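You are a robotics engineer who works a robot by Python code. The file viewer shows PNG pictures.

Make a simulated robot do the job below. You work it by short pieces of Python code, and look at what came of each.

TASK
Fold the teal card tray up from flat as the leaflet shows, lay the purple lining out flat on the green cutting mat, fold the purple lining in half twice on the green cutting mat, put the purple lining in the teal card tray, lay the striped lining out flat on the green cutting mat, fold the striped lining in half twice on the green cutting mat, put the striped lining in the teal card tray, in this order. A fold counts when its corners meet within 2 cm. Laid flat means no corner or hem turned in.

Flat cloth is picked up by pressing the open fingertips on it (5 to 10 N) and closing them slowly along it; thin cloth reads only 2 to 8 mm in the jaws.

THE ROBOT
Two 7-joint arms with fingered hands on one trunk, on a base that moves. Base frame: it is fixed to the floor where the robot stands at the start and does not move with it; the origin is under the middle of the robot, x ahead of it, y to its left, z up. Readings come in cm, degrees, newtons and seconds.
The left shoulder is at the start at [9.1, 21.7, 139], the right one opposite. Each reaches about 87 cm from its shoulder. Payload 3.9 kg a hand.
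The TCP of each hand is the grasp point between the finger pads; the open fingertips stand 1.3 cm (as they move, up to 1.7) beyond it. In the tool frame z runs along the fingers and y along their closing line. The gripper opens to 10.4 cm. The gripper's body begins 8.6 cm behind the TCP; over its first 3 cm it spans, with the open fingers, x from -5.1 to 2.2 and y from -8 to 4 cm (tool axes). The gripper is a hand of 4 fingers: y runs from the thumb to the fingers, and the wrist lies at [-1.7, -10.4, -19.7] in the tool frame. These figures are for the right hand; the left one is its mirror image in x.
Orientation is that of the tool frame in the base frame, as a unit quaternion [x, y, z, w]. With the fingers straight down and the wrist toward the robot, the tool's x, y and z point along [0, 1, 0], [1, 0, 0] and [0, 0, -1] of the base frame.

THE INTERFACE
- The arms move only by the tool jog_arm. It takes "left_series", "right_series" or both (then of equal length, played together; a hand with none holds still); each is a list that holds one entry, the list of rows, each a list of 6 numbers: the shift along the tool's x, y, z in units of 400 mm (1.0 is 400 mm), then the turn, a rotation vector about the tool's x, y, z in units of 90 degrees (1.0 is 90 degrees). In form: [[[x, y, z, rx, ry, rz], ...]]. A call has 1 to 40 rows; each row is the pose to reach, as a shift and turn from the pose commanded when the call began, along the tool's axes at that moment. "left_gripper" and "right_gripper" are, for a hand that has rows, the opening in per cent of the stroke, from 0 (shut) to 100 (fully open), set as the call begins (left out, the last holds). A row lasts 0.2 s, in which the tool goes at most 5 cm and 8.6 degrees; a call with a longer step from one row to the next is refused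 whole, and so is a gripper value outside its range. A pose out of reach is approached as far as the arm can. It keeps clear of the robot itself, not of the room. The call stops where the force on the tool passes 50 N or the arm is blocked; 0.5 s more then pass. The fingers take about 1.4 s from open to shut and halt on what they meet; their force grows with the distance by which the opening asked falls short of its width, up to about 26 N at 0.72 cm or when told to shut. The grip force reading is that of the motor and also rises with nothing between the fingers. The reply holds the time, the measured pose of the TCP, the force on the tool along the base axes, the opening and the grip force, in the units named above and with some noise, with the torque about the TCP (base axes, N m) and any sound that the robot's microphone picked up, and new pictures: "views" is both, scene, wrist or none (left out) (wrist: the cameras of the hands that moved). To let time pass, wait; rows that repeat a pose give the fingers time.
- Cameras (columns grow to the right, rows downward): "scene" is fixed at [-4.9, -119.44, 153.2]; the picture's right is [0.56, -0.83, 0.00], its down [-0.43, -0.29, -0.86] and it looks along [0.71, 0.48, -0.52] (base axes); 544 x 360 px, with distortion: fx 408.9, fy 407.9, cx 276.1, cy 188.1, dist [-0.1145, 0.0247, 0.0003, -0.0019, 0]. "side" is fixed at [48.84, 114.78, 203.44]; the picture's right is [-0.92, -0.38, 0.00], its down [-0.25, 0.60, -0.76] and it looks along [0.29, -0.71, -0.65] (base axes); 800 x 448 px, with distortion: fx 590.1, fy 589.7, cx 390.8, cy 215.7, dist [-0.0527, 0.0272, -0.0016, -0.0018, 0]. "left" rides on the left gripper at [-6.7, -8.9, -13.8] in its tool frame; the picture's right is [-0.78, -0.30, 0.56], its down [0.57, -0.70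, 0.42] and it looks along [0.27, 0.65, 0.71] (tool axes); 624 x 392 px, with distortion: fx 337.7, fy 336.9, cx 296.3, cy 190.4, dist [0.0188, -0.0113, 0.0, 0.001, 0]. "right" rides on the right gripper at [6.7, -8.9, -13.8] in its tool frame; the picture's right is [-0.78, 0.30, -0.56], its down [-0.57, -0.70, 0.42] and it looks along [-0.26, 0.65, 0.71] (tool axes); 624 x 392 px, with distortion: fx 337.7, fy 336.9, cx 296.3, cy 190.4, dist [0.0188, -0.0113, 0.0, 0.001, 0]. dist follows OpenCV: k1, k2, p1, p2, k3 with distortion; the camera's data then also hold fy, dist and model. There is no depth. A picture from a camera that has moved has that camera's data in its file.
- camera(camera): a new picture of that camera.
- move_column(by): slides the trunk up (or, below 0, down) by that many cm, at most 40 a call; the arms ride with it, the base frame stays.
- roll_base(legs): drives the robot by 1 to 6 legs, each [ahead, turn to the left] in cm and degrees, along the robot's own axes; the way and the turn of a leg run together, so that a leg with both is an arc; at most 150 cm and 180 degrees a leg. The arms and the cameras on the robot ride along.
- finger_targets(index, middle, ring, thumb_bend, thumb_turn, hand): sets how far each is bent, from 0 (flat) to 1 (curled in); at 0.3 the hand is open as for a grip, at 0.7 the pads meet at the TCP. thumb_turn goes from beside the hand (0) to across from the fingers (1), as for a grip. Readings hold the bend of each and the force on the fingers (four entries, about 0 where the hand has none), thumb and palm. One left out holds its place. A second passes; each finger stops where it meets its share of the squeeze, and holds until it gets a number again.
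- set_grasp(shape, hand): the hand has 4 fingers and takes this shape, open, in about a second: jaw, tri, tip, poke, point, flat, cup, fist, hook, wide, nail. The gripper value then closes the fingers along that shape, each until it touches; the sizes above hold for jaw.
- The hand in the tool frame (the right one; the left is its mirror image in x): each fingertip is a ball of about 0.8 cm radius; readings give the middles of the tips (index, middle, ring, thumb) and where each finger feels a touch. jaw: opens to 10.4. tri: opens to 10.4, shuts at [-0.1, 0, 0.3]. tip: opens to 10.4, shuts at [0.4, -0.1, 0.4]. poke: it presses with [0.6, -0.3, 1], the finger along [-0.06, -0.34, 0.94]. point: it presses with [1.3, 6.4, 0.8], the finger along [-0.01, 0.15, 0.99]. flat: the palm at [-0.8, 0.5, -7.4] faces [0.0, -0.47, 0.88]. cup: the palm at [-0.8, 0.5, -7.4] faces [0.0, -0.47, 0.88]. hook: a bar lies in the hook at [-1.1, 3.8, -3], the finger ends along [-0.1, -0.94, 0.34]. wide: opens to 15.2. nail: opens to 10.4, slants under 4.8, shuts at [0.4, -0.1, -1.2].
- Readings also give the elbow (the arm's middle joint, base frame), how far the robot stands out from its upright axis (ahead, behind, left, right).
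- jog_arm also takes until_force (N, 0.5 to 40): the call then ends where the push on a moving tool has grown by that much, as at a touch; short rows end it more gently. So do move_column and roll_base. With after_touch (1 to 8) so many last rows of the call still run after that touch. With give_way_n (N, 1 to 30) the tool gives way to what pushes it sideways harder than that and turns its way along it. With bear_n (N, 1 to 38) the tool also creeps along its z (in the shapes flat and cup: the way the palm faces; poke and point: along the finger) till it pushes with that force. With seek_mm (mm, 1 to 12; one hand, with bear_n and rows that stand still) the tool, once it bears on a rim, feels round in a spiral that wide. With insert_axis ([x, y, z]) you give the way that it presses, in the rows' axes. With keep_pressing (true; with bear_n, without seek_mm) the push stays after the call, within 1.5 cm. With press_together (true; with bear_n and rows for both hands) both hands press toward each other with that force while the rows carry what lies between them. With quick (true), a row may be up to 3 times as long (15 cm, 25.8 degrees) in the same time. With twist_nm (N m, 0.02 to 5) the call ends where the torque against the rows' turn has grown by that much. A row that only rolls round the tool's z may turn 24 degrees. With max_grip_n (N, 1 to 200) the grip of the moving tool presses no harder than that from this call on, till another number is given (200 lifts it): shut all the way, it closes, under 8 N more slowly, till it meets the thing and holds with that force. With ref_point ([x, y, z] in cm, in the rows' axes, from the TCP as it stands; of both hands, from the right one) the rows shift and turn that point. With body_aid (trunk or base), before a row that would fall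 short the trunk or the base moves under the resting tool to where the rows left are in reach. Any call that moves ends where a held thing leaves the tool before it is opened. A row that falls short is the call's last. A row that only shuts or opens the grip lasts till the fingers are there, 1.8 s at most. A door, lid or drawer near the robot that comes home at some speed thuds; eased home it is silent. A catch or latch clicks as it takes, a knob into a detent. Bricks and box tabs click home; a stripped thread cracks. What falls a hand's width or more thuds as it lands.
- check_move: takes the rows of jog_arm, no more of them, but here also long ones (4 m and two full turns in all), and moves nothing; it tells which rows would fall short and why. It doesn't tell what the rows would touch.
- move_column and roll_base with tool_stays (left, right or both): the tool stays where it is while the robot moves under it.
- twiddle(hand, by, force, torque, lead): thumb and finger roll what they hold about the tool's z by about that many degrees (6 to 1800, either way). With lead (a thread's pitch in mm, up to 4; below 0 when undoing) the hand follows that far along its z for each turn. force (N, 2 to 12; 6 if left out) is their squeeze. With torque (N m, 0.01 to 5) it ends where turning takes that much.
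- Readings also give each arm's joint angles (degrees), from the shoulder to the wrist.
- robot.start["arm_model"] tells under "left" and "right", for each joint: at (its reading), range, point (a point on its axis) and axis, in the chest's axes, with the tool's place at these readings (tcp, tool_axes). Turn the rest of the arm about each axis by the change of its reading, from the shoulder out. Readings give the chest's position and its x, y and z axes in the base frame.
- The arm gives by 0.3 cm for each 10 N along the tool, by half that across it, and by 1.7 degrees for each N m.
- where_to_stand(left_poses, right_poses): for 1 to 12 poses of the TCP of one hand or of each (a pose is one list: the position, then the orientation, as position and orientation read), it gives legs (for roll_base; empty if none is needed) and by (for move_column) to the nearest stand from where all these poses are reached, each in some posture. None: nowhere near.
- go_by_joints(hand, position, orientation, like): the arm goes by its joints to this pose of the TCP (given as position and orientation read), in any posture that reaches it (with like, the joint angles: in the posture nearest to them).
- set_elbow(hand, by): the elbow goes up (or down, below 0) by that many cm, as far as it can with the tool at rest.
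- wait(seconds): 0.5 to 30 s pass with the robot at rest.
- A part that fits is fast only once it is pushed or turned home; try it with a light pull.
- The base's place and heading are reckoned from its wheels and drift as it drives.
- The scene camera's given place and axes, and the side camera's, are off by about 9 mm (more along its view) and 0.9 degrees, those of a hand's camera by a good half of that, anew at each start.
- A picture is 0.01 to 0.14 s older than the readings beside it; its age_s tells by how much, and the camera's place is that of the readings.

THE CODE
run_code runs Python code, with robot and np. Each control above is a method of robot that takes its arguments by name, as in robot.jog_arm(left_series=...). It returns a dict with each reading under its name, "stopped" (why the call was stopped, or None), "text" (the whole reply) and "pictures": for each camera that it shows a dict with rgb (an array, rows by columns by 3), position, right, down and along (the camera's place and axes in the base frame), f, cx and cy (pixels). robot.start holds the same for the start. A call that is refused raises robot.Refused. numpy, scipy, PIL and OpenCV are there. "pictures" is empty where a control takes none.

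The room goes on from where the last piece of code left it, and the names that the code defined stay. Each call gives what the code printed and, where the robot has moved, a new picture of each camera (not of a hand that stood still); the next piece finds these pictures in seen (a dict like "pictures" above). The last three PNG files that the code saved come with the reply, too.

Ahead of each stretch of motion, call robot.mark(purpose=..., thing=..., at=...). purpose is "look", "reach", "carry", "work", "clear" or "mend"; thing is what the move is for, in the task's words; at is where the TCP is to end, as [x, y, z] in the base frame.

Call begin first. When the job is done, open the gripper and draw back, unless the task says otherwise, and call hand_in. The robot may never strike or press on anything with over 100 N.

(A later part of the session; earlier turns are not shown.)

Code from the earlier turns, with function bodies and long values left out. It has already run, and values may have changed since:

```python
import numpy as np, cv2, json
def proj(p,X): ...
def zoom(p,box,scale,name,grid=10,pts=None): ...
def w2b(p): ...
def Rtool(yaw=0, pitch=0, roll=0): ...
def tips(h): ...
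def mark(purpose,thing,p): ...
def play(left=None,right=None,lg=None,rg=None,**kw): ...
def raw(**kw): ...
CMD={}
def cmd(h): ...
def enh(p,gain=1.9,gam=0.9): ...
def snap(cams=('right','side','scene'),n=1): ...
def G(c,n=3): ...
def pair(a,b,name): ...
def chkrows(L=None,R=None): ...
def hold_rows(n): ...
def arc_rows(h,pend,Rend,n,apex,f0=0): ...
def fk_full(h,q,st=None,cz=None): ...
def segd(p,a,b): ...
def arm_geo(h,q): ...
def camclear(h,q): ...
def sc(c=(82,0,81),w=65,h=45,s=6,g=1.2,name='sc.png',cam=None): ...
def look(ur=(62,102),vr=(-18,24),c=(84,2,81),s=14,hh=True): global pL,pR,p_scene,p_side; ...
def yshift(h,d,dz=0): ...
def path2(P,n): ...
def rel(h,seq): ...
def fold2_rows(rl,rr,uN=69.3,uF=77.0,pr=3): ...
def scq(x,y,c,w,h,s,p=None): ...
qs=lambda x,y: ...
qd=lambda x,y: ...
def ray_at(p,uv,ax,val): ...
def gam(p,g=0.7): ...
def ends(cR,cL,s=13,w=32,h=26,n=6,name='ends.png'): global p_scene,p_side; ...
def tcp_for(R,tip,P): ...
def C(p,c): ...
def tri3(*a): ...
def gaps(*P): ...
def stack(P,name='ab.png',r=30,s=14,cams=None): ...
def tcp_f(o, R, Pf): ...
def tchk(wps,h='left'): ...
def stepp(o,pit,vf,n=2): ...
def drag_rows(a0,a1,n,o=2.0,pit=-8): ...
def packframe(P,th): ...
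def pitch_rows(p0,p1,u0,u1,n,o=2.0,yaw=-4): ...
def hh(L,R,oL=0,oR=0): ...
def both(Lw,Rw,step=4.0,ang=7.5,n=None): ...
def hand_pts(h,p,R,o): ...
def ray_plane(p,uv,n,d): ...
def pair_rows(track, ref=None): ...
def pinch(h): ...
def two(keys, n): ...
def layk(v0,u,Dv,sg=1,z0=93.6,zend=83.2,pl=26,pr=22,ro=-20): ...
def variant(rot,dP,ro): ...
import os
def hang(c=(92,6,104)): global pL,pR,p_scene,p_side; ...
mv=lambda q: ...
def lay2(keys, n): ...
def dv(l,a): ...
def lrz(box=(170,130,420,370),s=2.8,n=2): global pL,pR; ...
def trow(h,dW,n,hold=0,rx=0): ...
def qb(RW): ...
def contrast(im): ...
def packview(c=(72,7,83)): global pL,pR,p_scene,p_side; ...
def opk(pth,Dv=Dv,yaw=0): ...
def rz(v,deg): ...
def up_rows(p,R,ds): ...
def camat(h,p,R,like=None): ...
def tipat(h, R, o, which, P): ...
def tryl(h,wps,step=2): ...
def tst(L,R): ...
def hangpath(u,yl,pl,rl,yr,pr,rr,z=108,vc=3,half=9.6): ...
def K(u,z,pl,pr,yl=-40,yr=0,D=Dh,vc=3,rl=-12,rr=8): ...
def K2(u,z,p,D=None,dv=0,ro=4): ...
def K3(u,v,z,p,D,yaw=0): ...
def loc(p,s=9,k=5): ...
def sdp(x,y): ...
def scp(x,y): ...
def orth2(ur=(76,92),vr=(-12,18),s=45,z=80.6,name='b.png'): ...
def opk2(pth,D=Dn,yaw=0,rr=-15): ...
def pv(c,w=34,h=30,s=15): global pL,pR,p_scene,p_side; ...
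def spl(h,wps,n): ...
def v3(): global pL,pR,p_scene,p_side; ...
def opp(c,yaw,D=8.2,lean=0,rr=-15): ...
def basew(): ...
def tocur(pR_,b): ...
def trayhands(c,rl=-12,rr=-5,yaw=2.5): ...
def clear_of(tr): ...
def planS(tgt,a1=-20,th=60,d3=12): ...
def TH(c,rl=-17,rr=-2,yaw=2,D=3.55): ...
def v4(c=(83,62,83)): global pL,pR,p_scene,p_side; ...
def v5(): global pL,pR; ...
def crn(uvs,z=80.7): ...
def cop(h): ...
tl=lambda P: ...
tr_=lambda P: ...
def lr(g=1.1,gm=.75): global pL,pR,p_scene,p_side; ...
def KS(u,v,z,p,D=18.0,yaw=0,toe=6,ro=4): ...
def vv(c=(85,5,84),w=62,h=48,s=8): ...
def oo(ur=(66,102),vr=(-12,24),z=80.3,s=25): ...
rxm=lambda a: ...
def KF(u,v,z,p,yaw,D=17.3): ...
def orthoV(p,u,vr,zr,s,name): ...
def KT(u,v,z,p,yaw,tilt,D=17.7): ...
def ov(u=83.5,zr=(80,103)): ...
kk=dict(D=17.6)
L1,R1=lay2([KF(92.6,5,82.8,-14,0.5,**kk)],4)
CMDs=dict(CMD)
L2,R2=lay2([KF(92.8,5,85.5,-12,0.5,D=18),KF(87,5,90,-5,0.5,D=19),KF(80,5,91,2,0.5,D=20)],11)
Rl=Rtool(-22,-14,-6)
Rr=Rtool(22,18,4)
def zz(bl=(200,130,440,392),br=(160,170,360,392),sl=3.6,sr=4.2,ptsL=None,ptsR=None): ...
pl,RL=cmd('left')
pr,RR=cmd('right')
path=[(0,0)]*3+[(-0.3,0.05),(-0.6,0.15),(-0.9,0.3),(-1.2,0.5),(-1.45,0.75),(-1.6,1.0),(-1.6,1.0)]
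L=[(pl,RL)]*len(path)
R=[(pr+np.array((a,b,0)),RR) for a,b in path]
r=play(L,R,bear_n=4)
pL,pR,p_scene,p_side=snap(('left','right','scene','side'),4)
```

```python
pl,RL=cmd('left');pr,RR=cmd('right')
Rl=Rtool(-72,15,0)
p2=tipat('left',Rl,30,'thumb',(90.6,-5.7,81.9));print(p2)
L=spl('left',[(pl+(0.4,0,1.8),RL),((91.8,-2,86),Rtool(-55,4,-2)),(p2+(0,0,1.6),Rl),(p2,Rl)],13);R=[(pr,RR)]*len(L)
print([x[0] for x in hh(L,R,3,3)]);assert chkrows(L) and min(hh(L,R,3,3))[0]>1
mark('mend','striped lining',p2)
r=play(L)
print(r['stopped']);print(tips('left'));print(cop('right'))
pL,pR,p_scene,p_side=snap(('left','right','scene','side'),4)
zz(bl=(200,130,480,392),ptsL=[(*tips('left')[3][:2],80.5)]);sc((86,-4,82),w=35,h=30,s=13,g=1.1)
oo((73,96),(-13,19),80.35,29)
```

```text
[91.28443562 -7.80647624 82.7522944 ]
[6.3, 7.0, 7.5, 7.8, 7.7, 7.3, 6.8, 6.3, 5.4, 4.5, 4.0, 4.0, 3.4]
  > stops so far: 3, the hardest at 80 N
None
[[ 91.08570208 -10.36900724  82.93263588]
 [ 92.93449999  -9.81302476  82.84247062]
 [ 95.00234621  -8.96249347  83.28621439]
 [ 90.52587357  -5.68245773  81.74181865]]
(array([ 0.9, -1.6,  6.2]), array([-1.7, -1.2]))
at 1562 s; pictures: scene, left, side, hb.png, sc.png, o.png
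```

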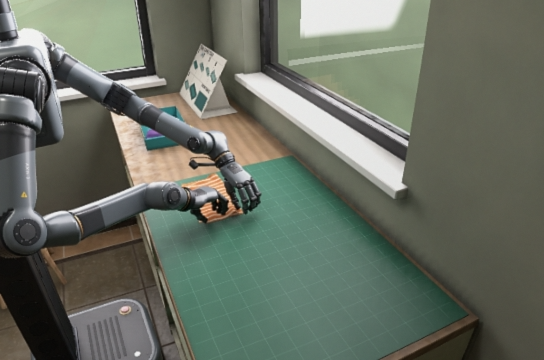

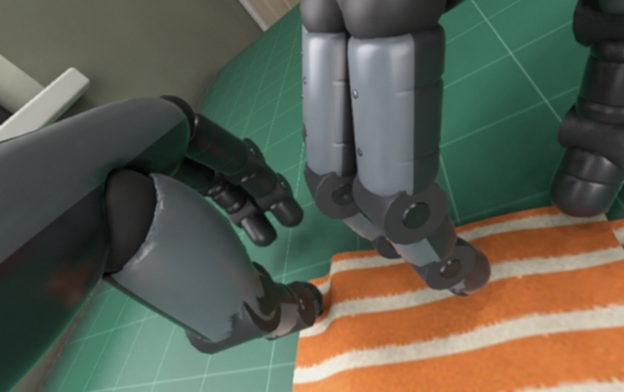

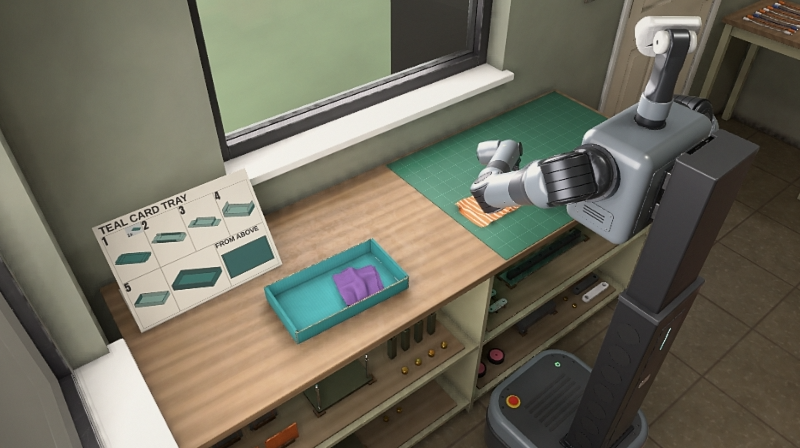

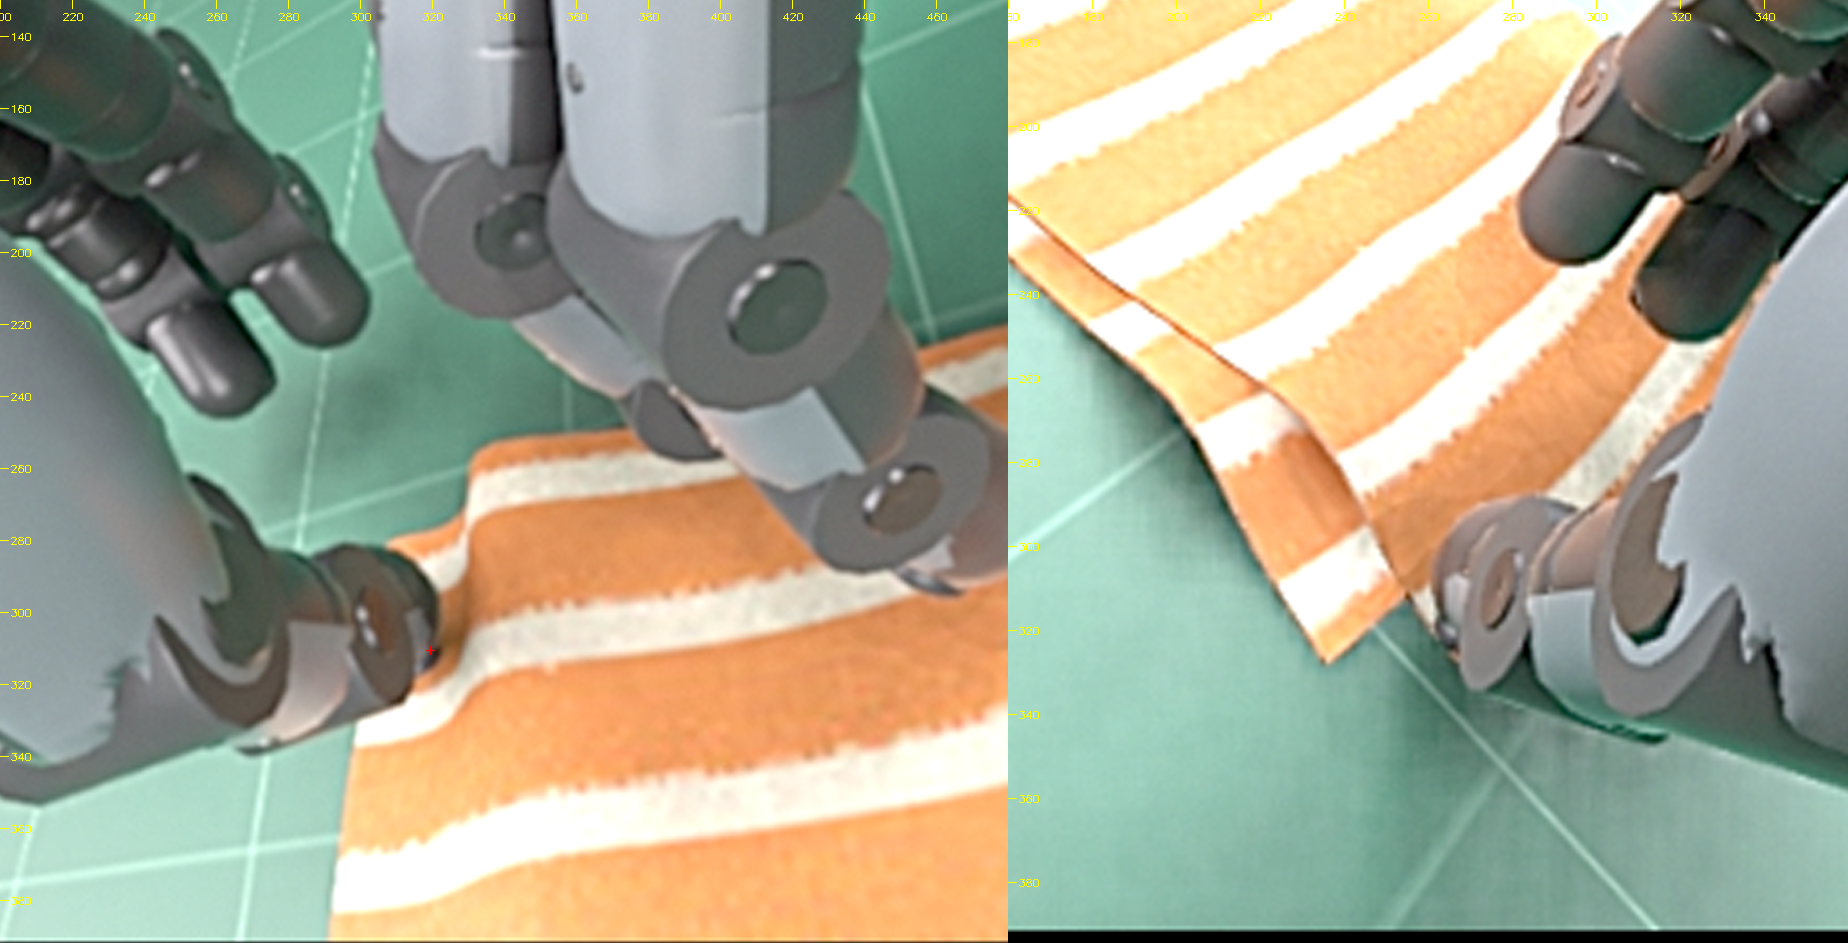

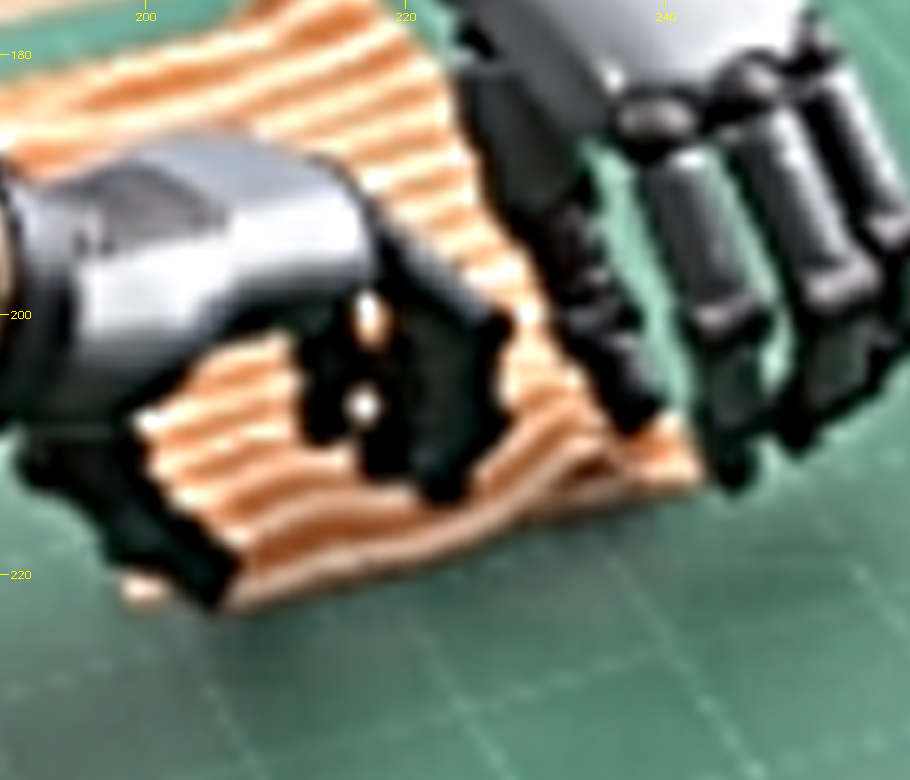

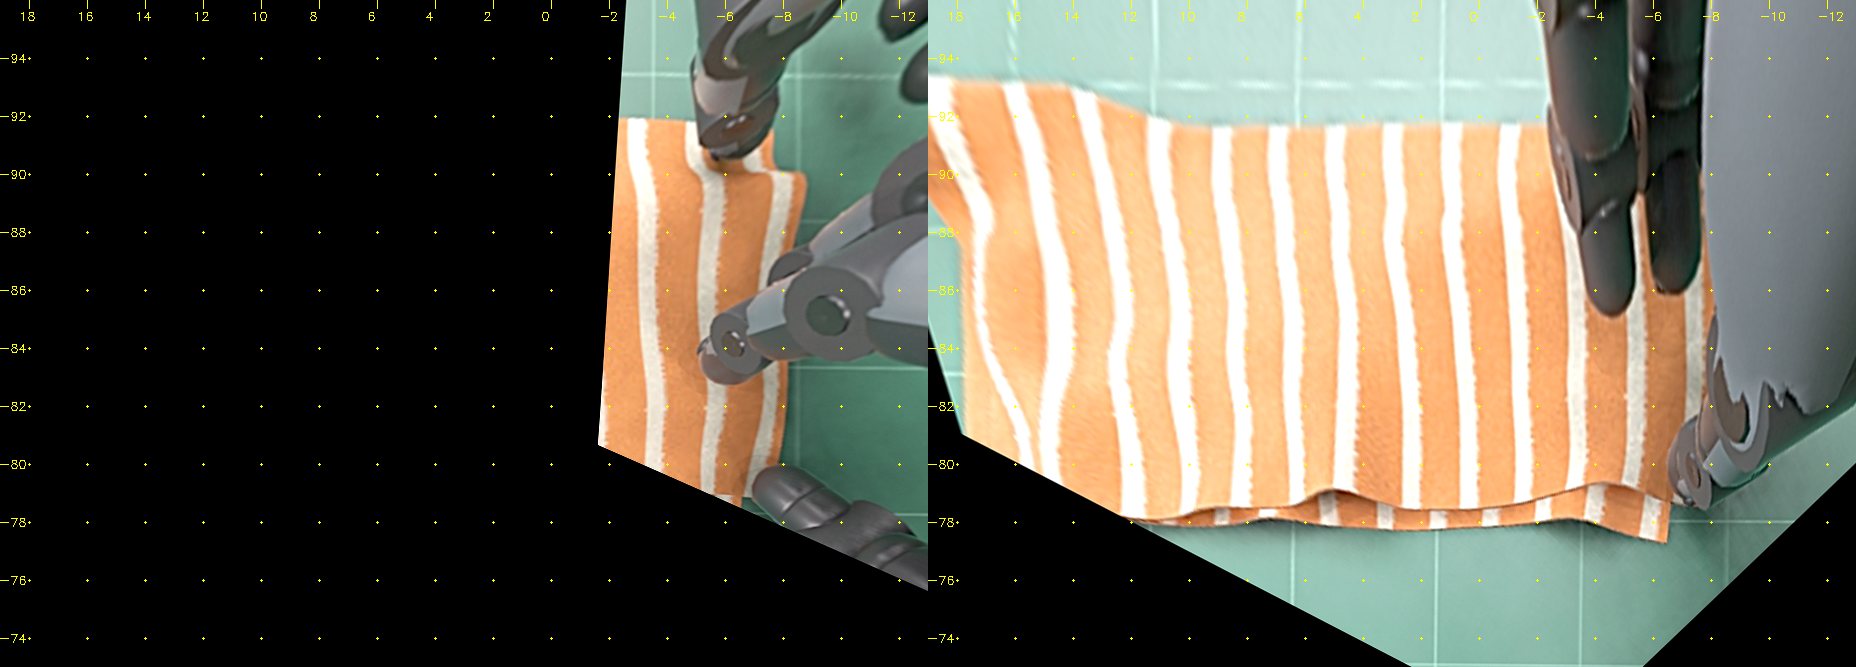

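```python
pl,RL=cmd('left')
r=play([(pl+np.array((0.25,0,-0.4))*k/2,RL) for k in (1,2)])
r=raw(right_series=hold_rows(3),bear_n=2.5,keep_pressing=True);CMD['right']=None;print(cop('right'))
pl,RL=cmd('left')
path=[(0,0)]*3+[(0.25*k,-0.04*k) for k in range(1,6)]+[(1.25,-0.2)]
mark('mend','striped lining',pl+(1.25,-0.2,0))
r=play([(pl+np.array((a,b,0)),RL) for a,b in path],bear_n=9);CMD['left']=None
print(r['stopped'],tips('left')[3],tips('right')[3],cop('left'),cop('right'))
pL,pR,p_scene,p_side=snap(('left','right','scene','side'),3)
zz(bl=(200,130,480,392));sc((86,-4,82),w=35,h=30,s=13,g=1.1)
oo((73,96),(-13,19),80.35,29)
```

```text
> stops so far: 3, the hardest at 80 N
  > stops so far: 3, the hardest at 80 N
(array([1.2, 0.1, 3.4]), array([-1.9, -0.8]))
  > stops so far: 3, the hardest at 80 N
None [91.87626592 -6.01895581 81.36010555] [79.08373846 -7.26097049 81.4267732 ] (array([-3.7, -1. ,  6.4]), array([-1.8,  1.8])) (array([-0.2, -0.3,  4.5]), array([-1.6,  0.1]))
at 1566 s; pictures: scene, left, side, hb.png, sc.png, o.png
```

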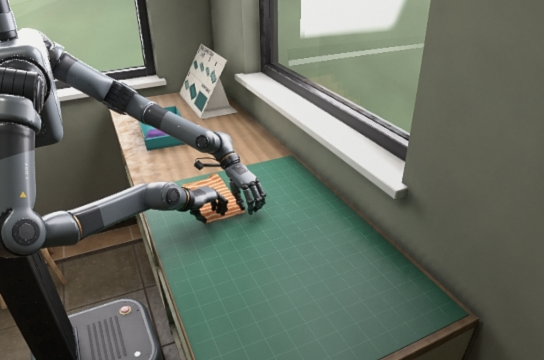

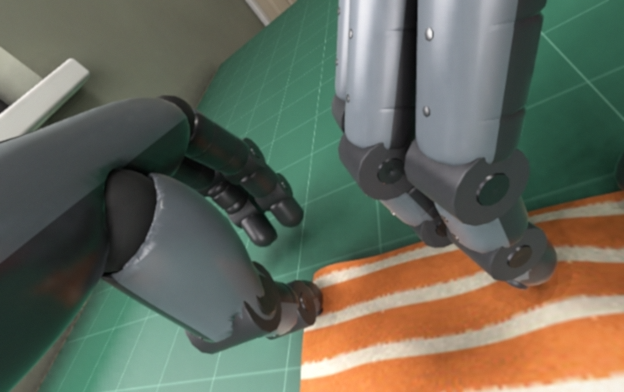

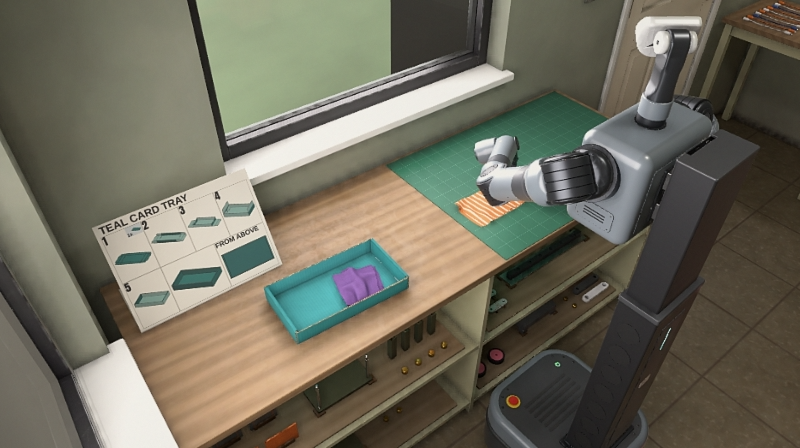

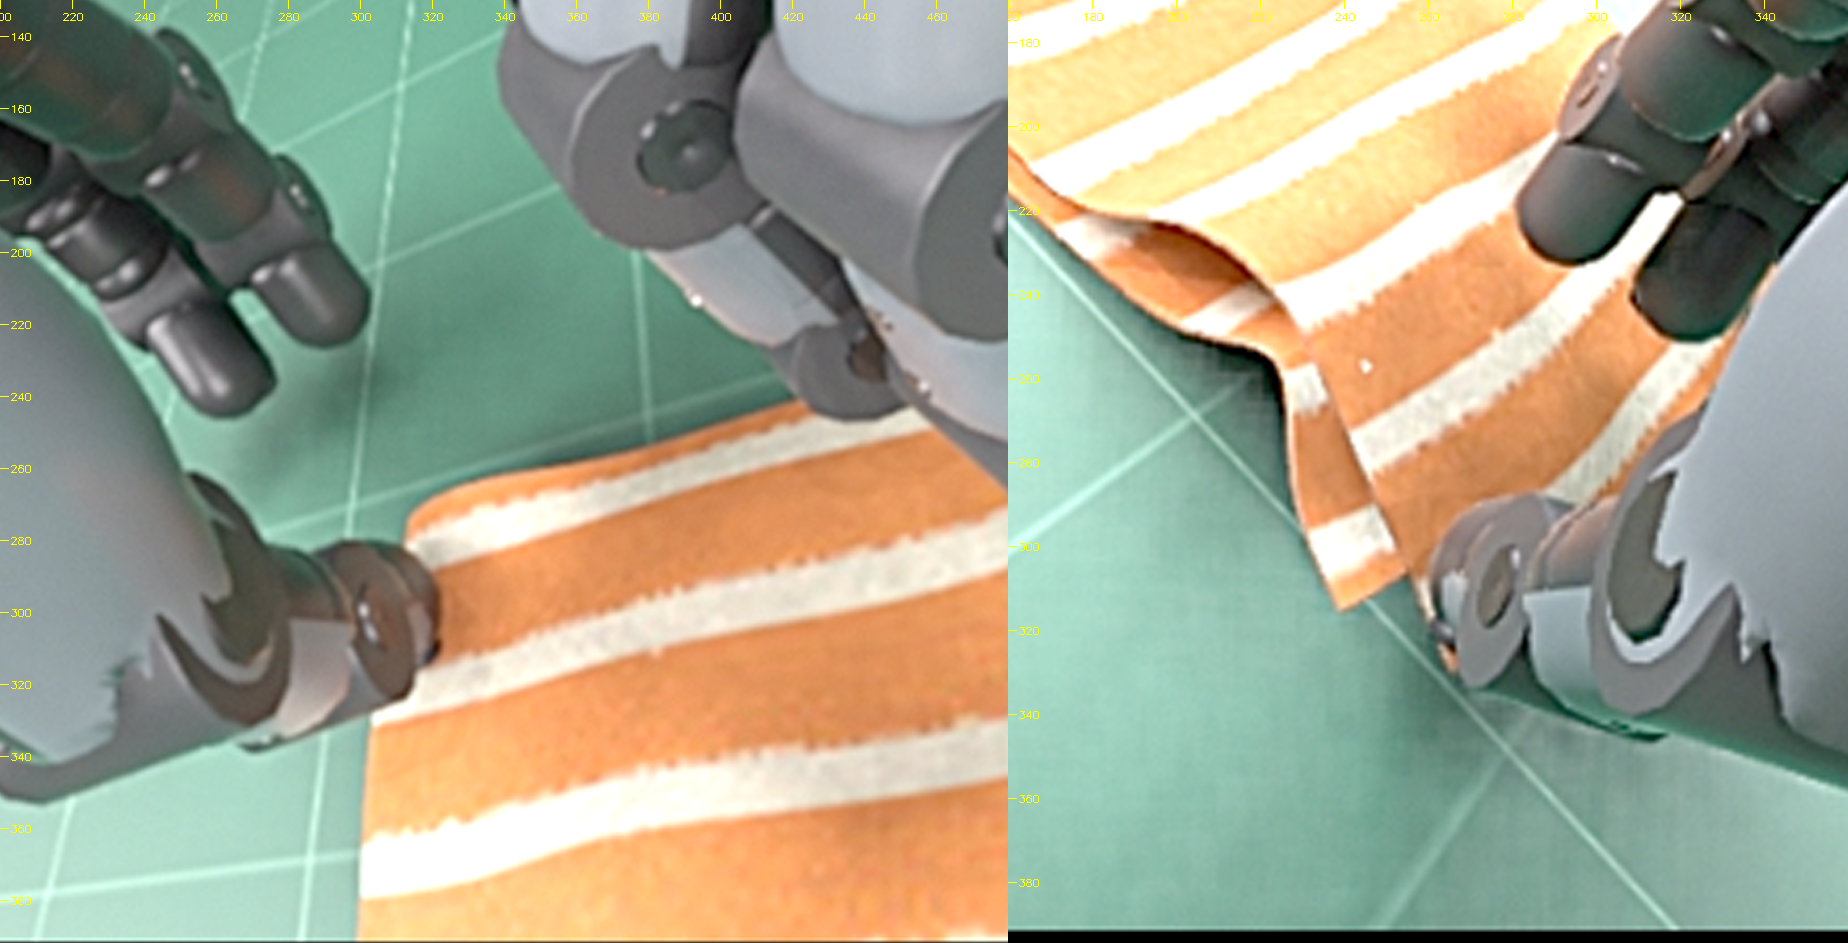

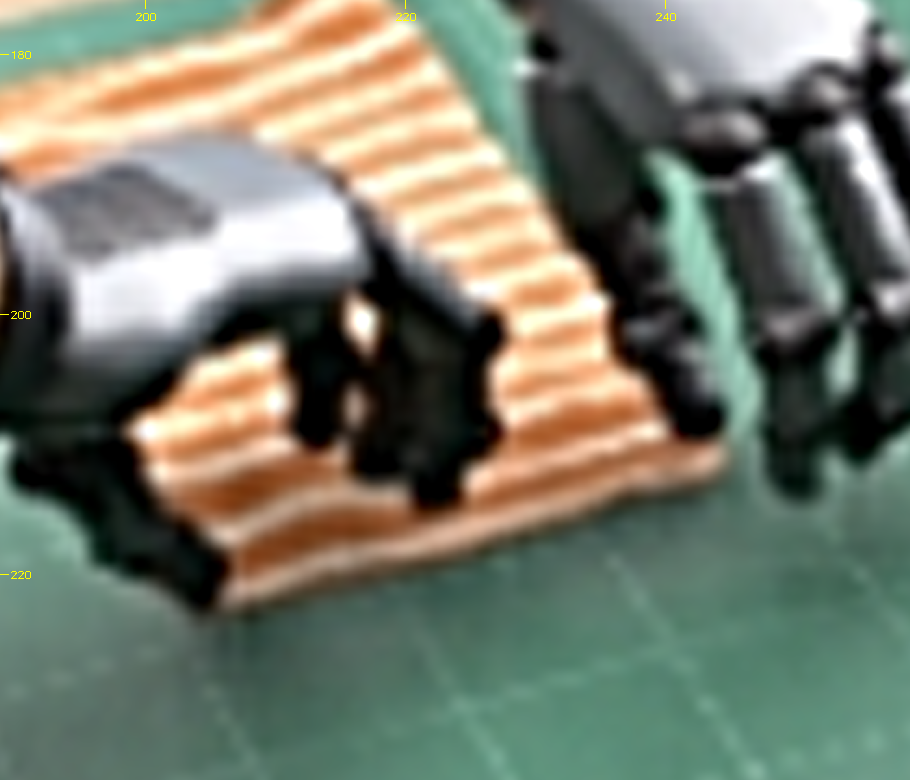

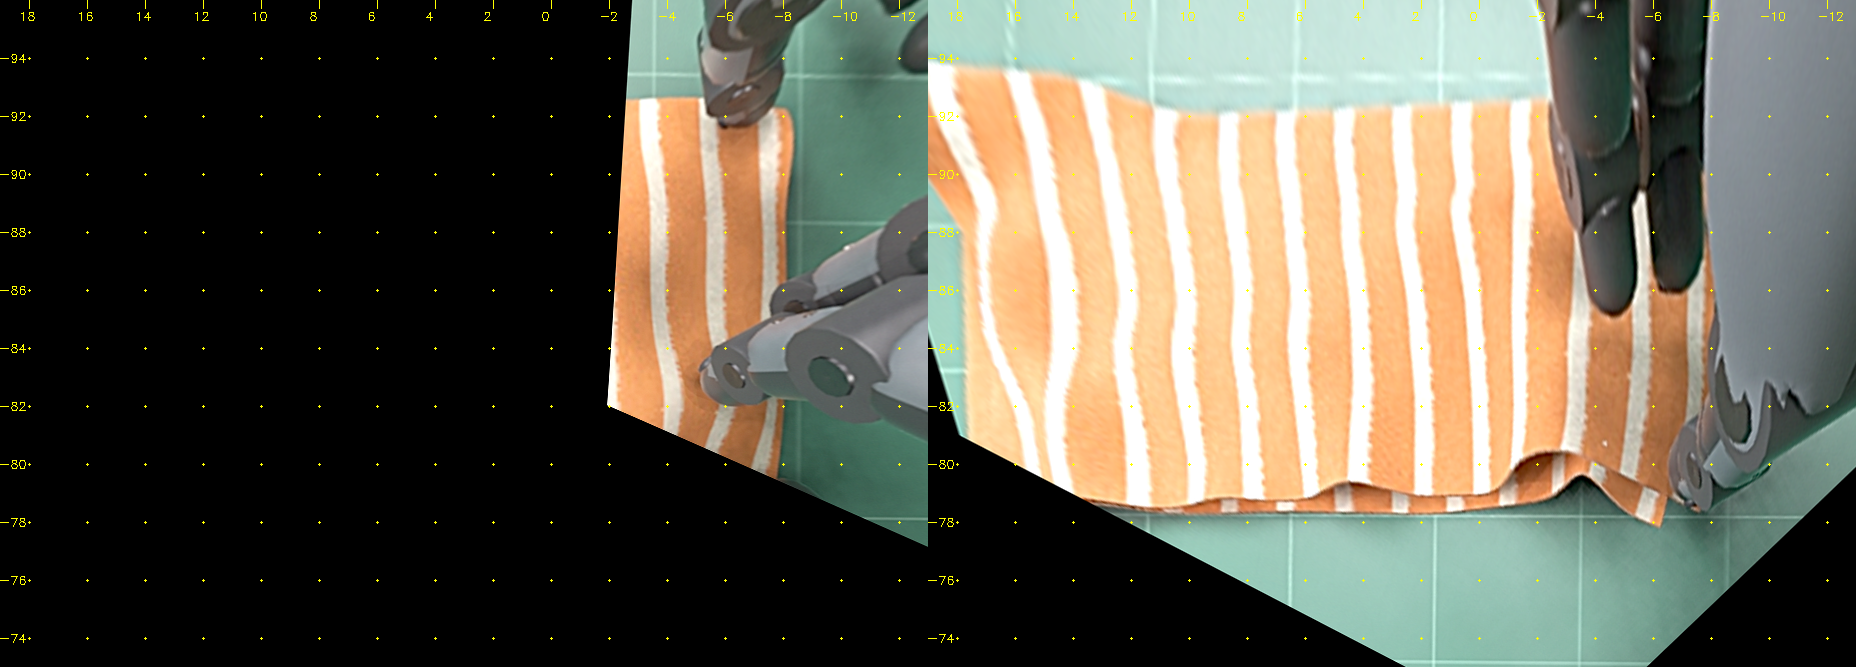

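```python
pr,RR=cmd('right')
r=play(None,[(pr+np.array((-0.05*k,-0.25*k,0)),RR) for k in (1,2,3,4,4)],bear_n=3);CMD['right']=CMD['left']=None
print(tips('right')[3],cop('left'),cop('right'))
pl,RL=cmd('left');pr,RR=cmd('right')
Rl=Rtool(-25,18,-4);Rr=Rtool(10,-13,3)
p2=tipat('left',Rl,30,'thumb',(78.5,15.3,84.2));p3=tipat('right',Rr,30,'index',(91.2,-5.2,84.2));print(p2,p3)
L=spl('left',[(pl+(0,0,2),RL),((89,3,87.5),Rtool(-55,15,0)),((83,11.5,87.5),Rtool(-35,17,-3)),(p2,Rl)],16)
R=spl('right',[(pr+(0,0,2),RR),(pr+(0.3,0,3.2),Rtool(20,14,4)),((84,-7.5,86.5),Rtool(15,0,4)),(p3,Rr)],13);R=[R[0],R[1],R[2],R[2],R[3],R[3]]+R[3:]
print([x[0] for x in hh(L,R,3,3)]);assert chkrows(L,R) and min(hh(L,R,3,3))[0]>1.5
mark('reach','striped lining',p2)
r=play(L,R);print(r['stopped'])
vv((84,5,82),w=45,h=40,s=10);oo((73,96),(-11,21),80.35,29)
```

```text
> stops so far: 3, the hardest at 80 N
[79.08478991 -8.12197796 81.30750291] (array([-2.6, -0.3,  7.3]), array([-2.2,  2.1])) (array([1.2, 1.3, 5.2]), array([-2.5, -0.8]))
[80.47172635 14.39981084 85.16646505] [89.16509224 -6.44199622 85.07675298]
[4.3, 4.2, 4.2, 5.3, 5.1, 5.4, 5.7, 6.1, 7.0, 8.4, 10.1, 11.7, 11.3, 11.4, 11.9, 12.6]
  > stops so far: 3, the hardest at 80 N
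None
at 1571 s; pictures: scene, right, left, side, lr.png, a.png, o.png
```

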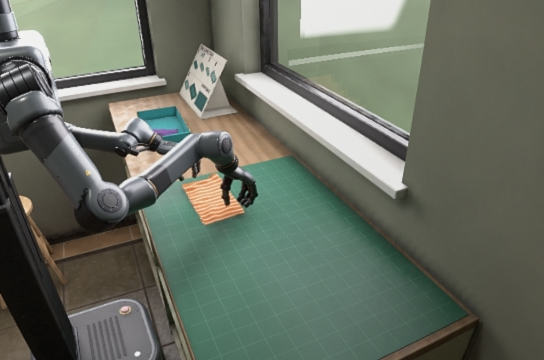

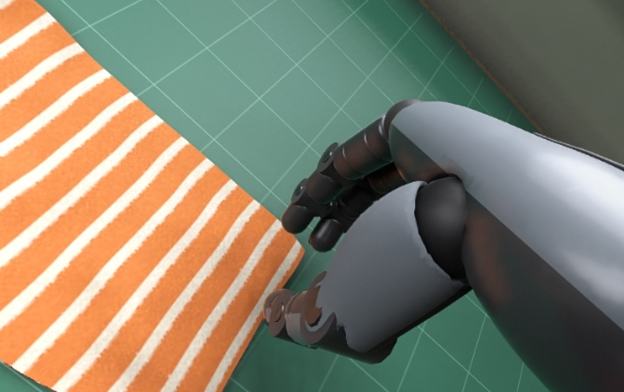

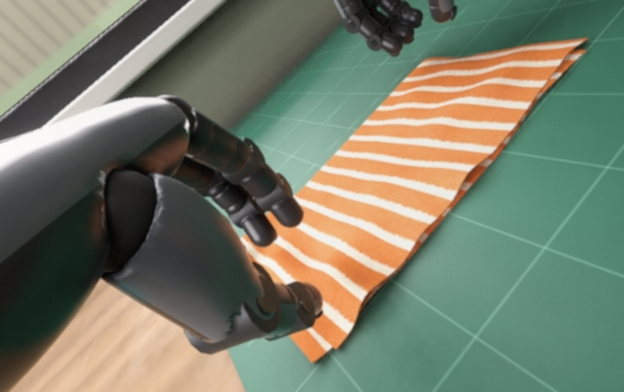

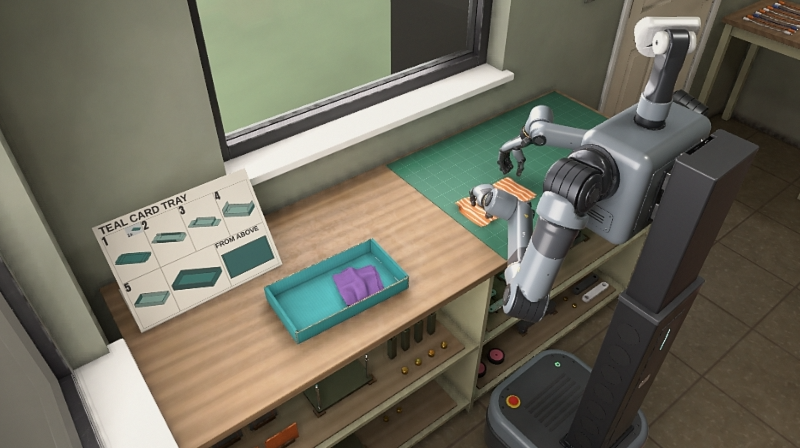

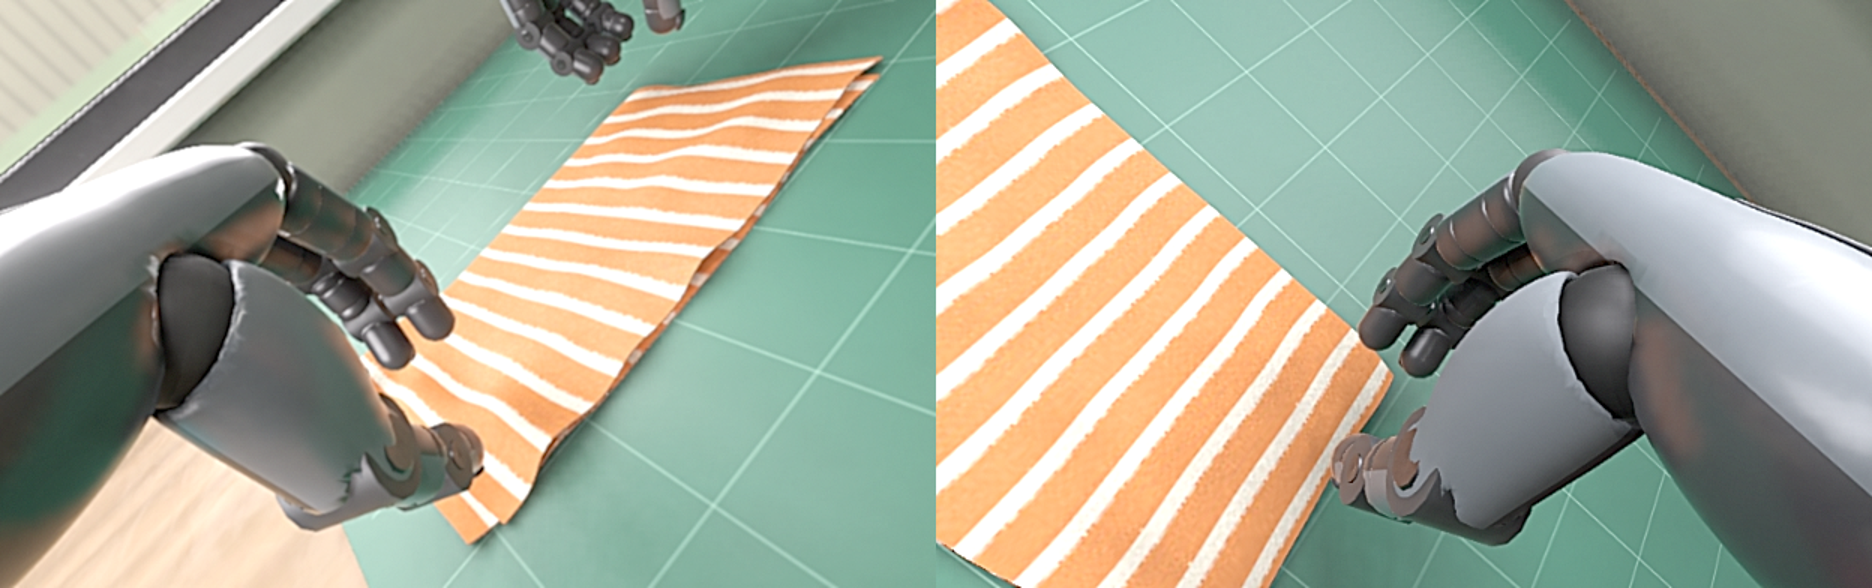

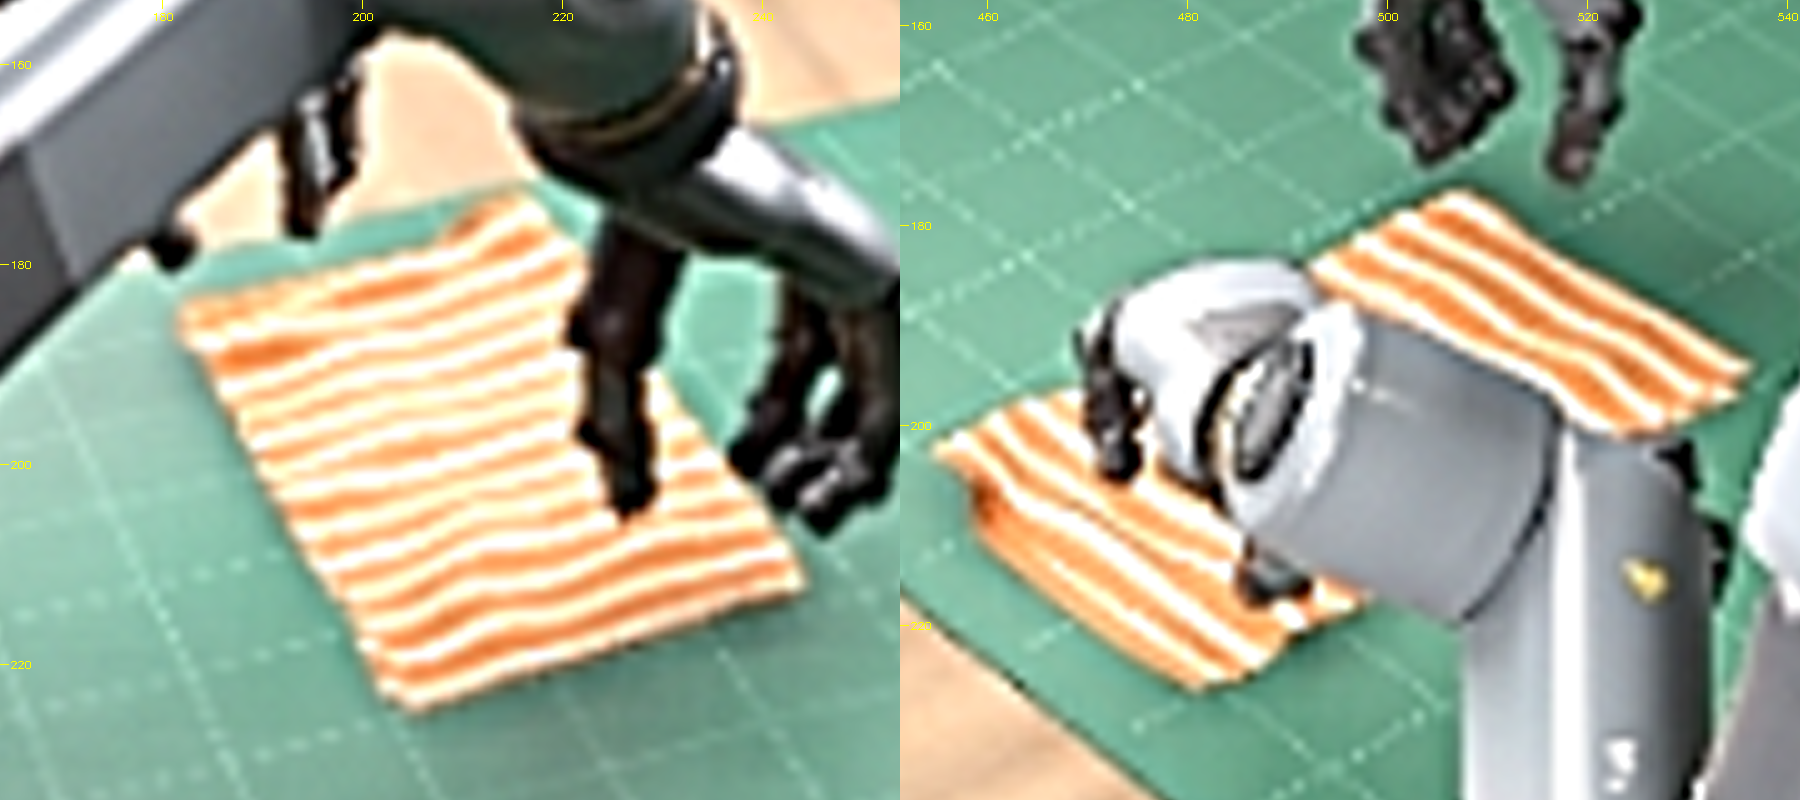

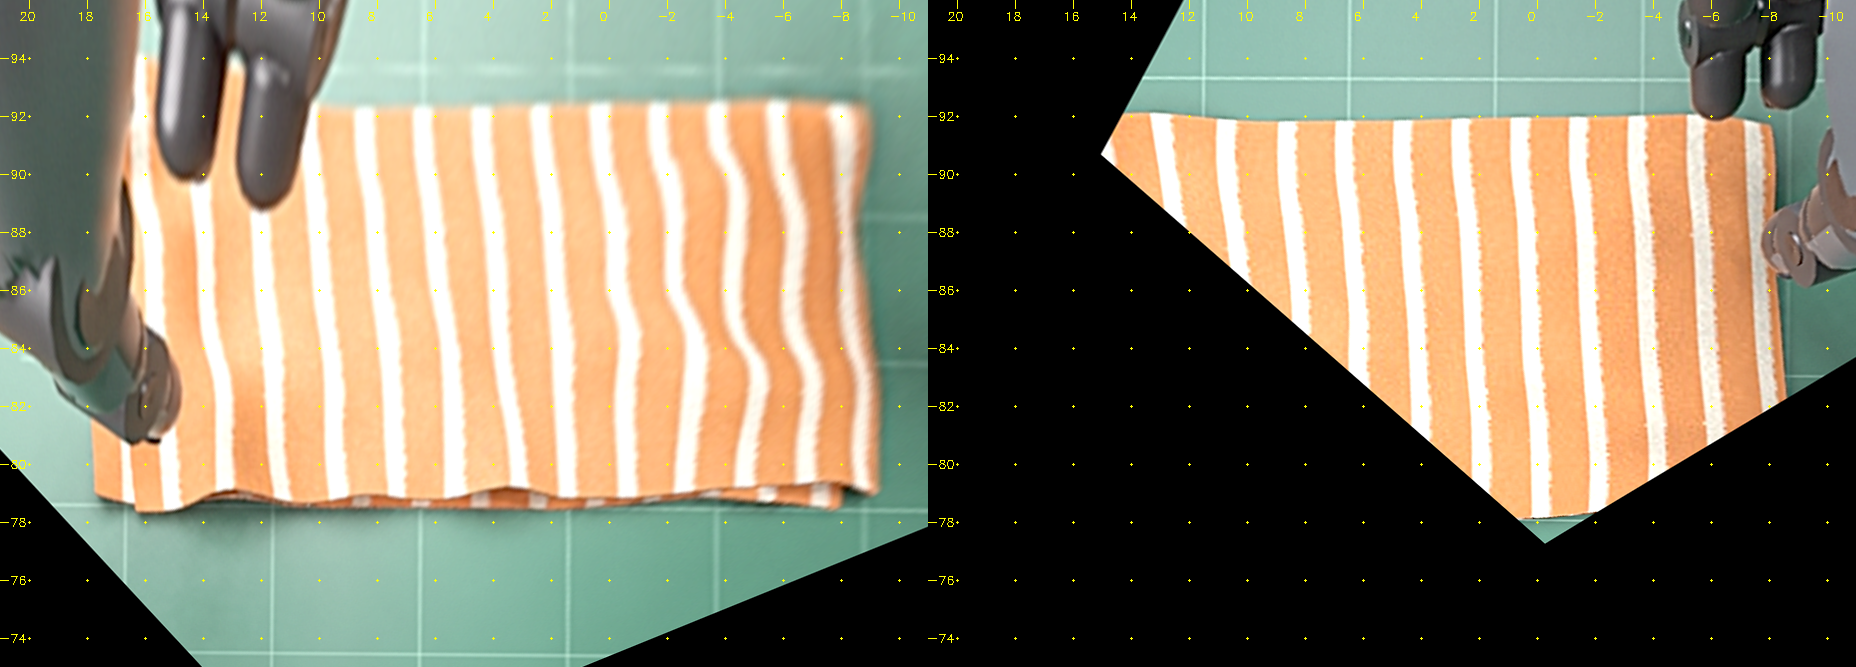

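```python
pl,RL=cmd('left');pr,RR=cmd('right')
p2=tipat('left',RL,30,'thumb',(78.85,14.9,81.45));p3=tipat('right',RR,30,'index',(90.9,-4.9,81.4))
L=spl('left',[(p2+(0,0,0.8),RL),(p2,RL)],5);R=spl('right',[(p3+(0,0,0.8),RR),(p3,RR)],5)
assert chkrows(L,R);mark('mend','striped lining',p2+(-0.6,1.1,0))
r=play(L,R)
r=raw(right_series=hold_rows(3),bear_n=9,keep_pressing=True);CMD['right']=None;print(tips('right'),cop('right'))
pl,RL=cmd('left')
path=[(0,0)]*3+[(-0.12*k,0.23*k) for k in range(1,6)]+[(-0.6,1.15)]
r=play([(pl+np.array((a,b,0)),RL) for a,b in path],bear_n=3);CMD['left']=None
print(r['stopped'],tips('left')[3],cop('left'),cop('right'))
pL,pR,p_scene,p_side=snap(('left','right','scene','side'),3)
zz(bl=(240,200,440,392),sl=4.8);sc((84,5,82),w=45,h=40,s=10,g=1.1)
oo((73,96),(-11,21),80.35,29)
```

```text
> stops so far: 3, the hardest at 80 N
  > stops so far: 3, the hardest at 80 N
[[90.90199763 -4.62817271 81.32501951]
 [91.19690938 -6.64463327 81.22395586]
 [91.82428531 -8.67296603 81.25337829]
 [86.62844893 -6.26874071 82.20882841]] (array([ 2. , -0.8,  7. ]), array([ 2.4, -0.9]))
  > stops so far: 3, the hardest at 80 N
None [78.29223822 15.96166125 81.41021412] (array([ 1.1, -1.5,  5.3]), array([-0.8,  0.6])) (array([-1.1, -1.2,  9.5]), array([ 2. , -0.7]))
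at 1576 s; pictures: scene, right, left, side, hb.png, sc.png, o.png
```

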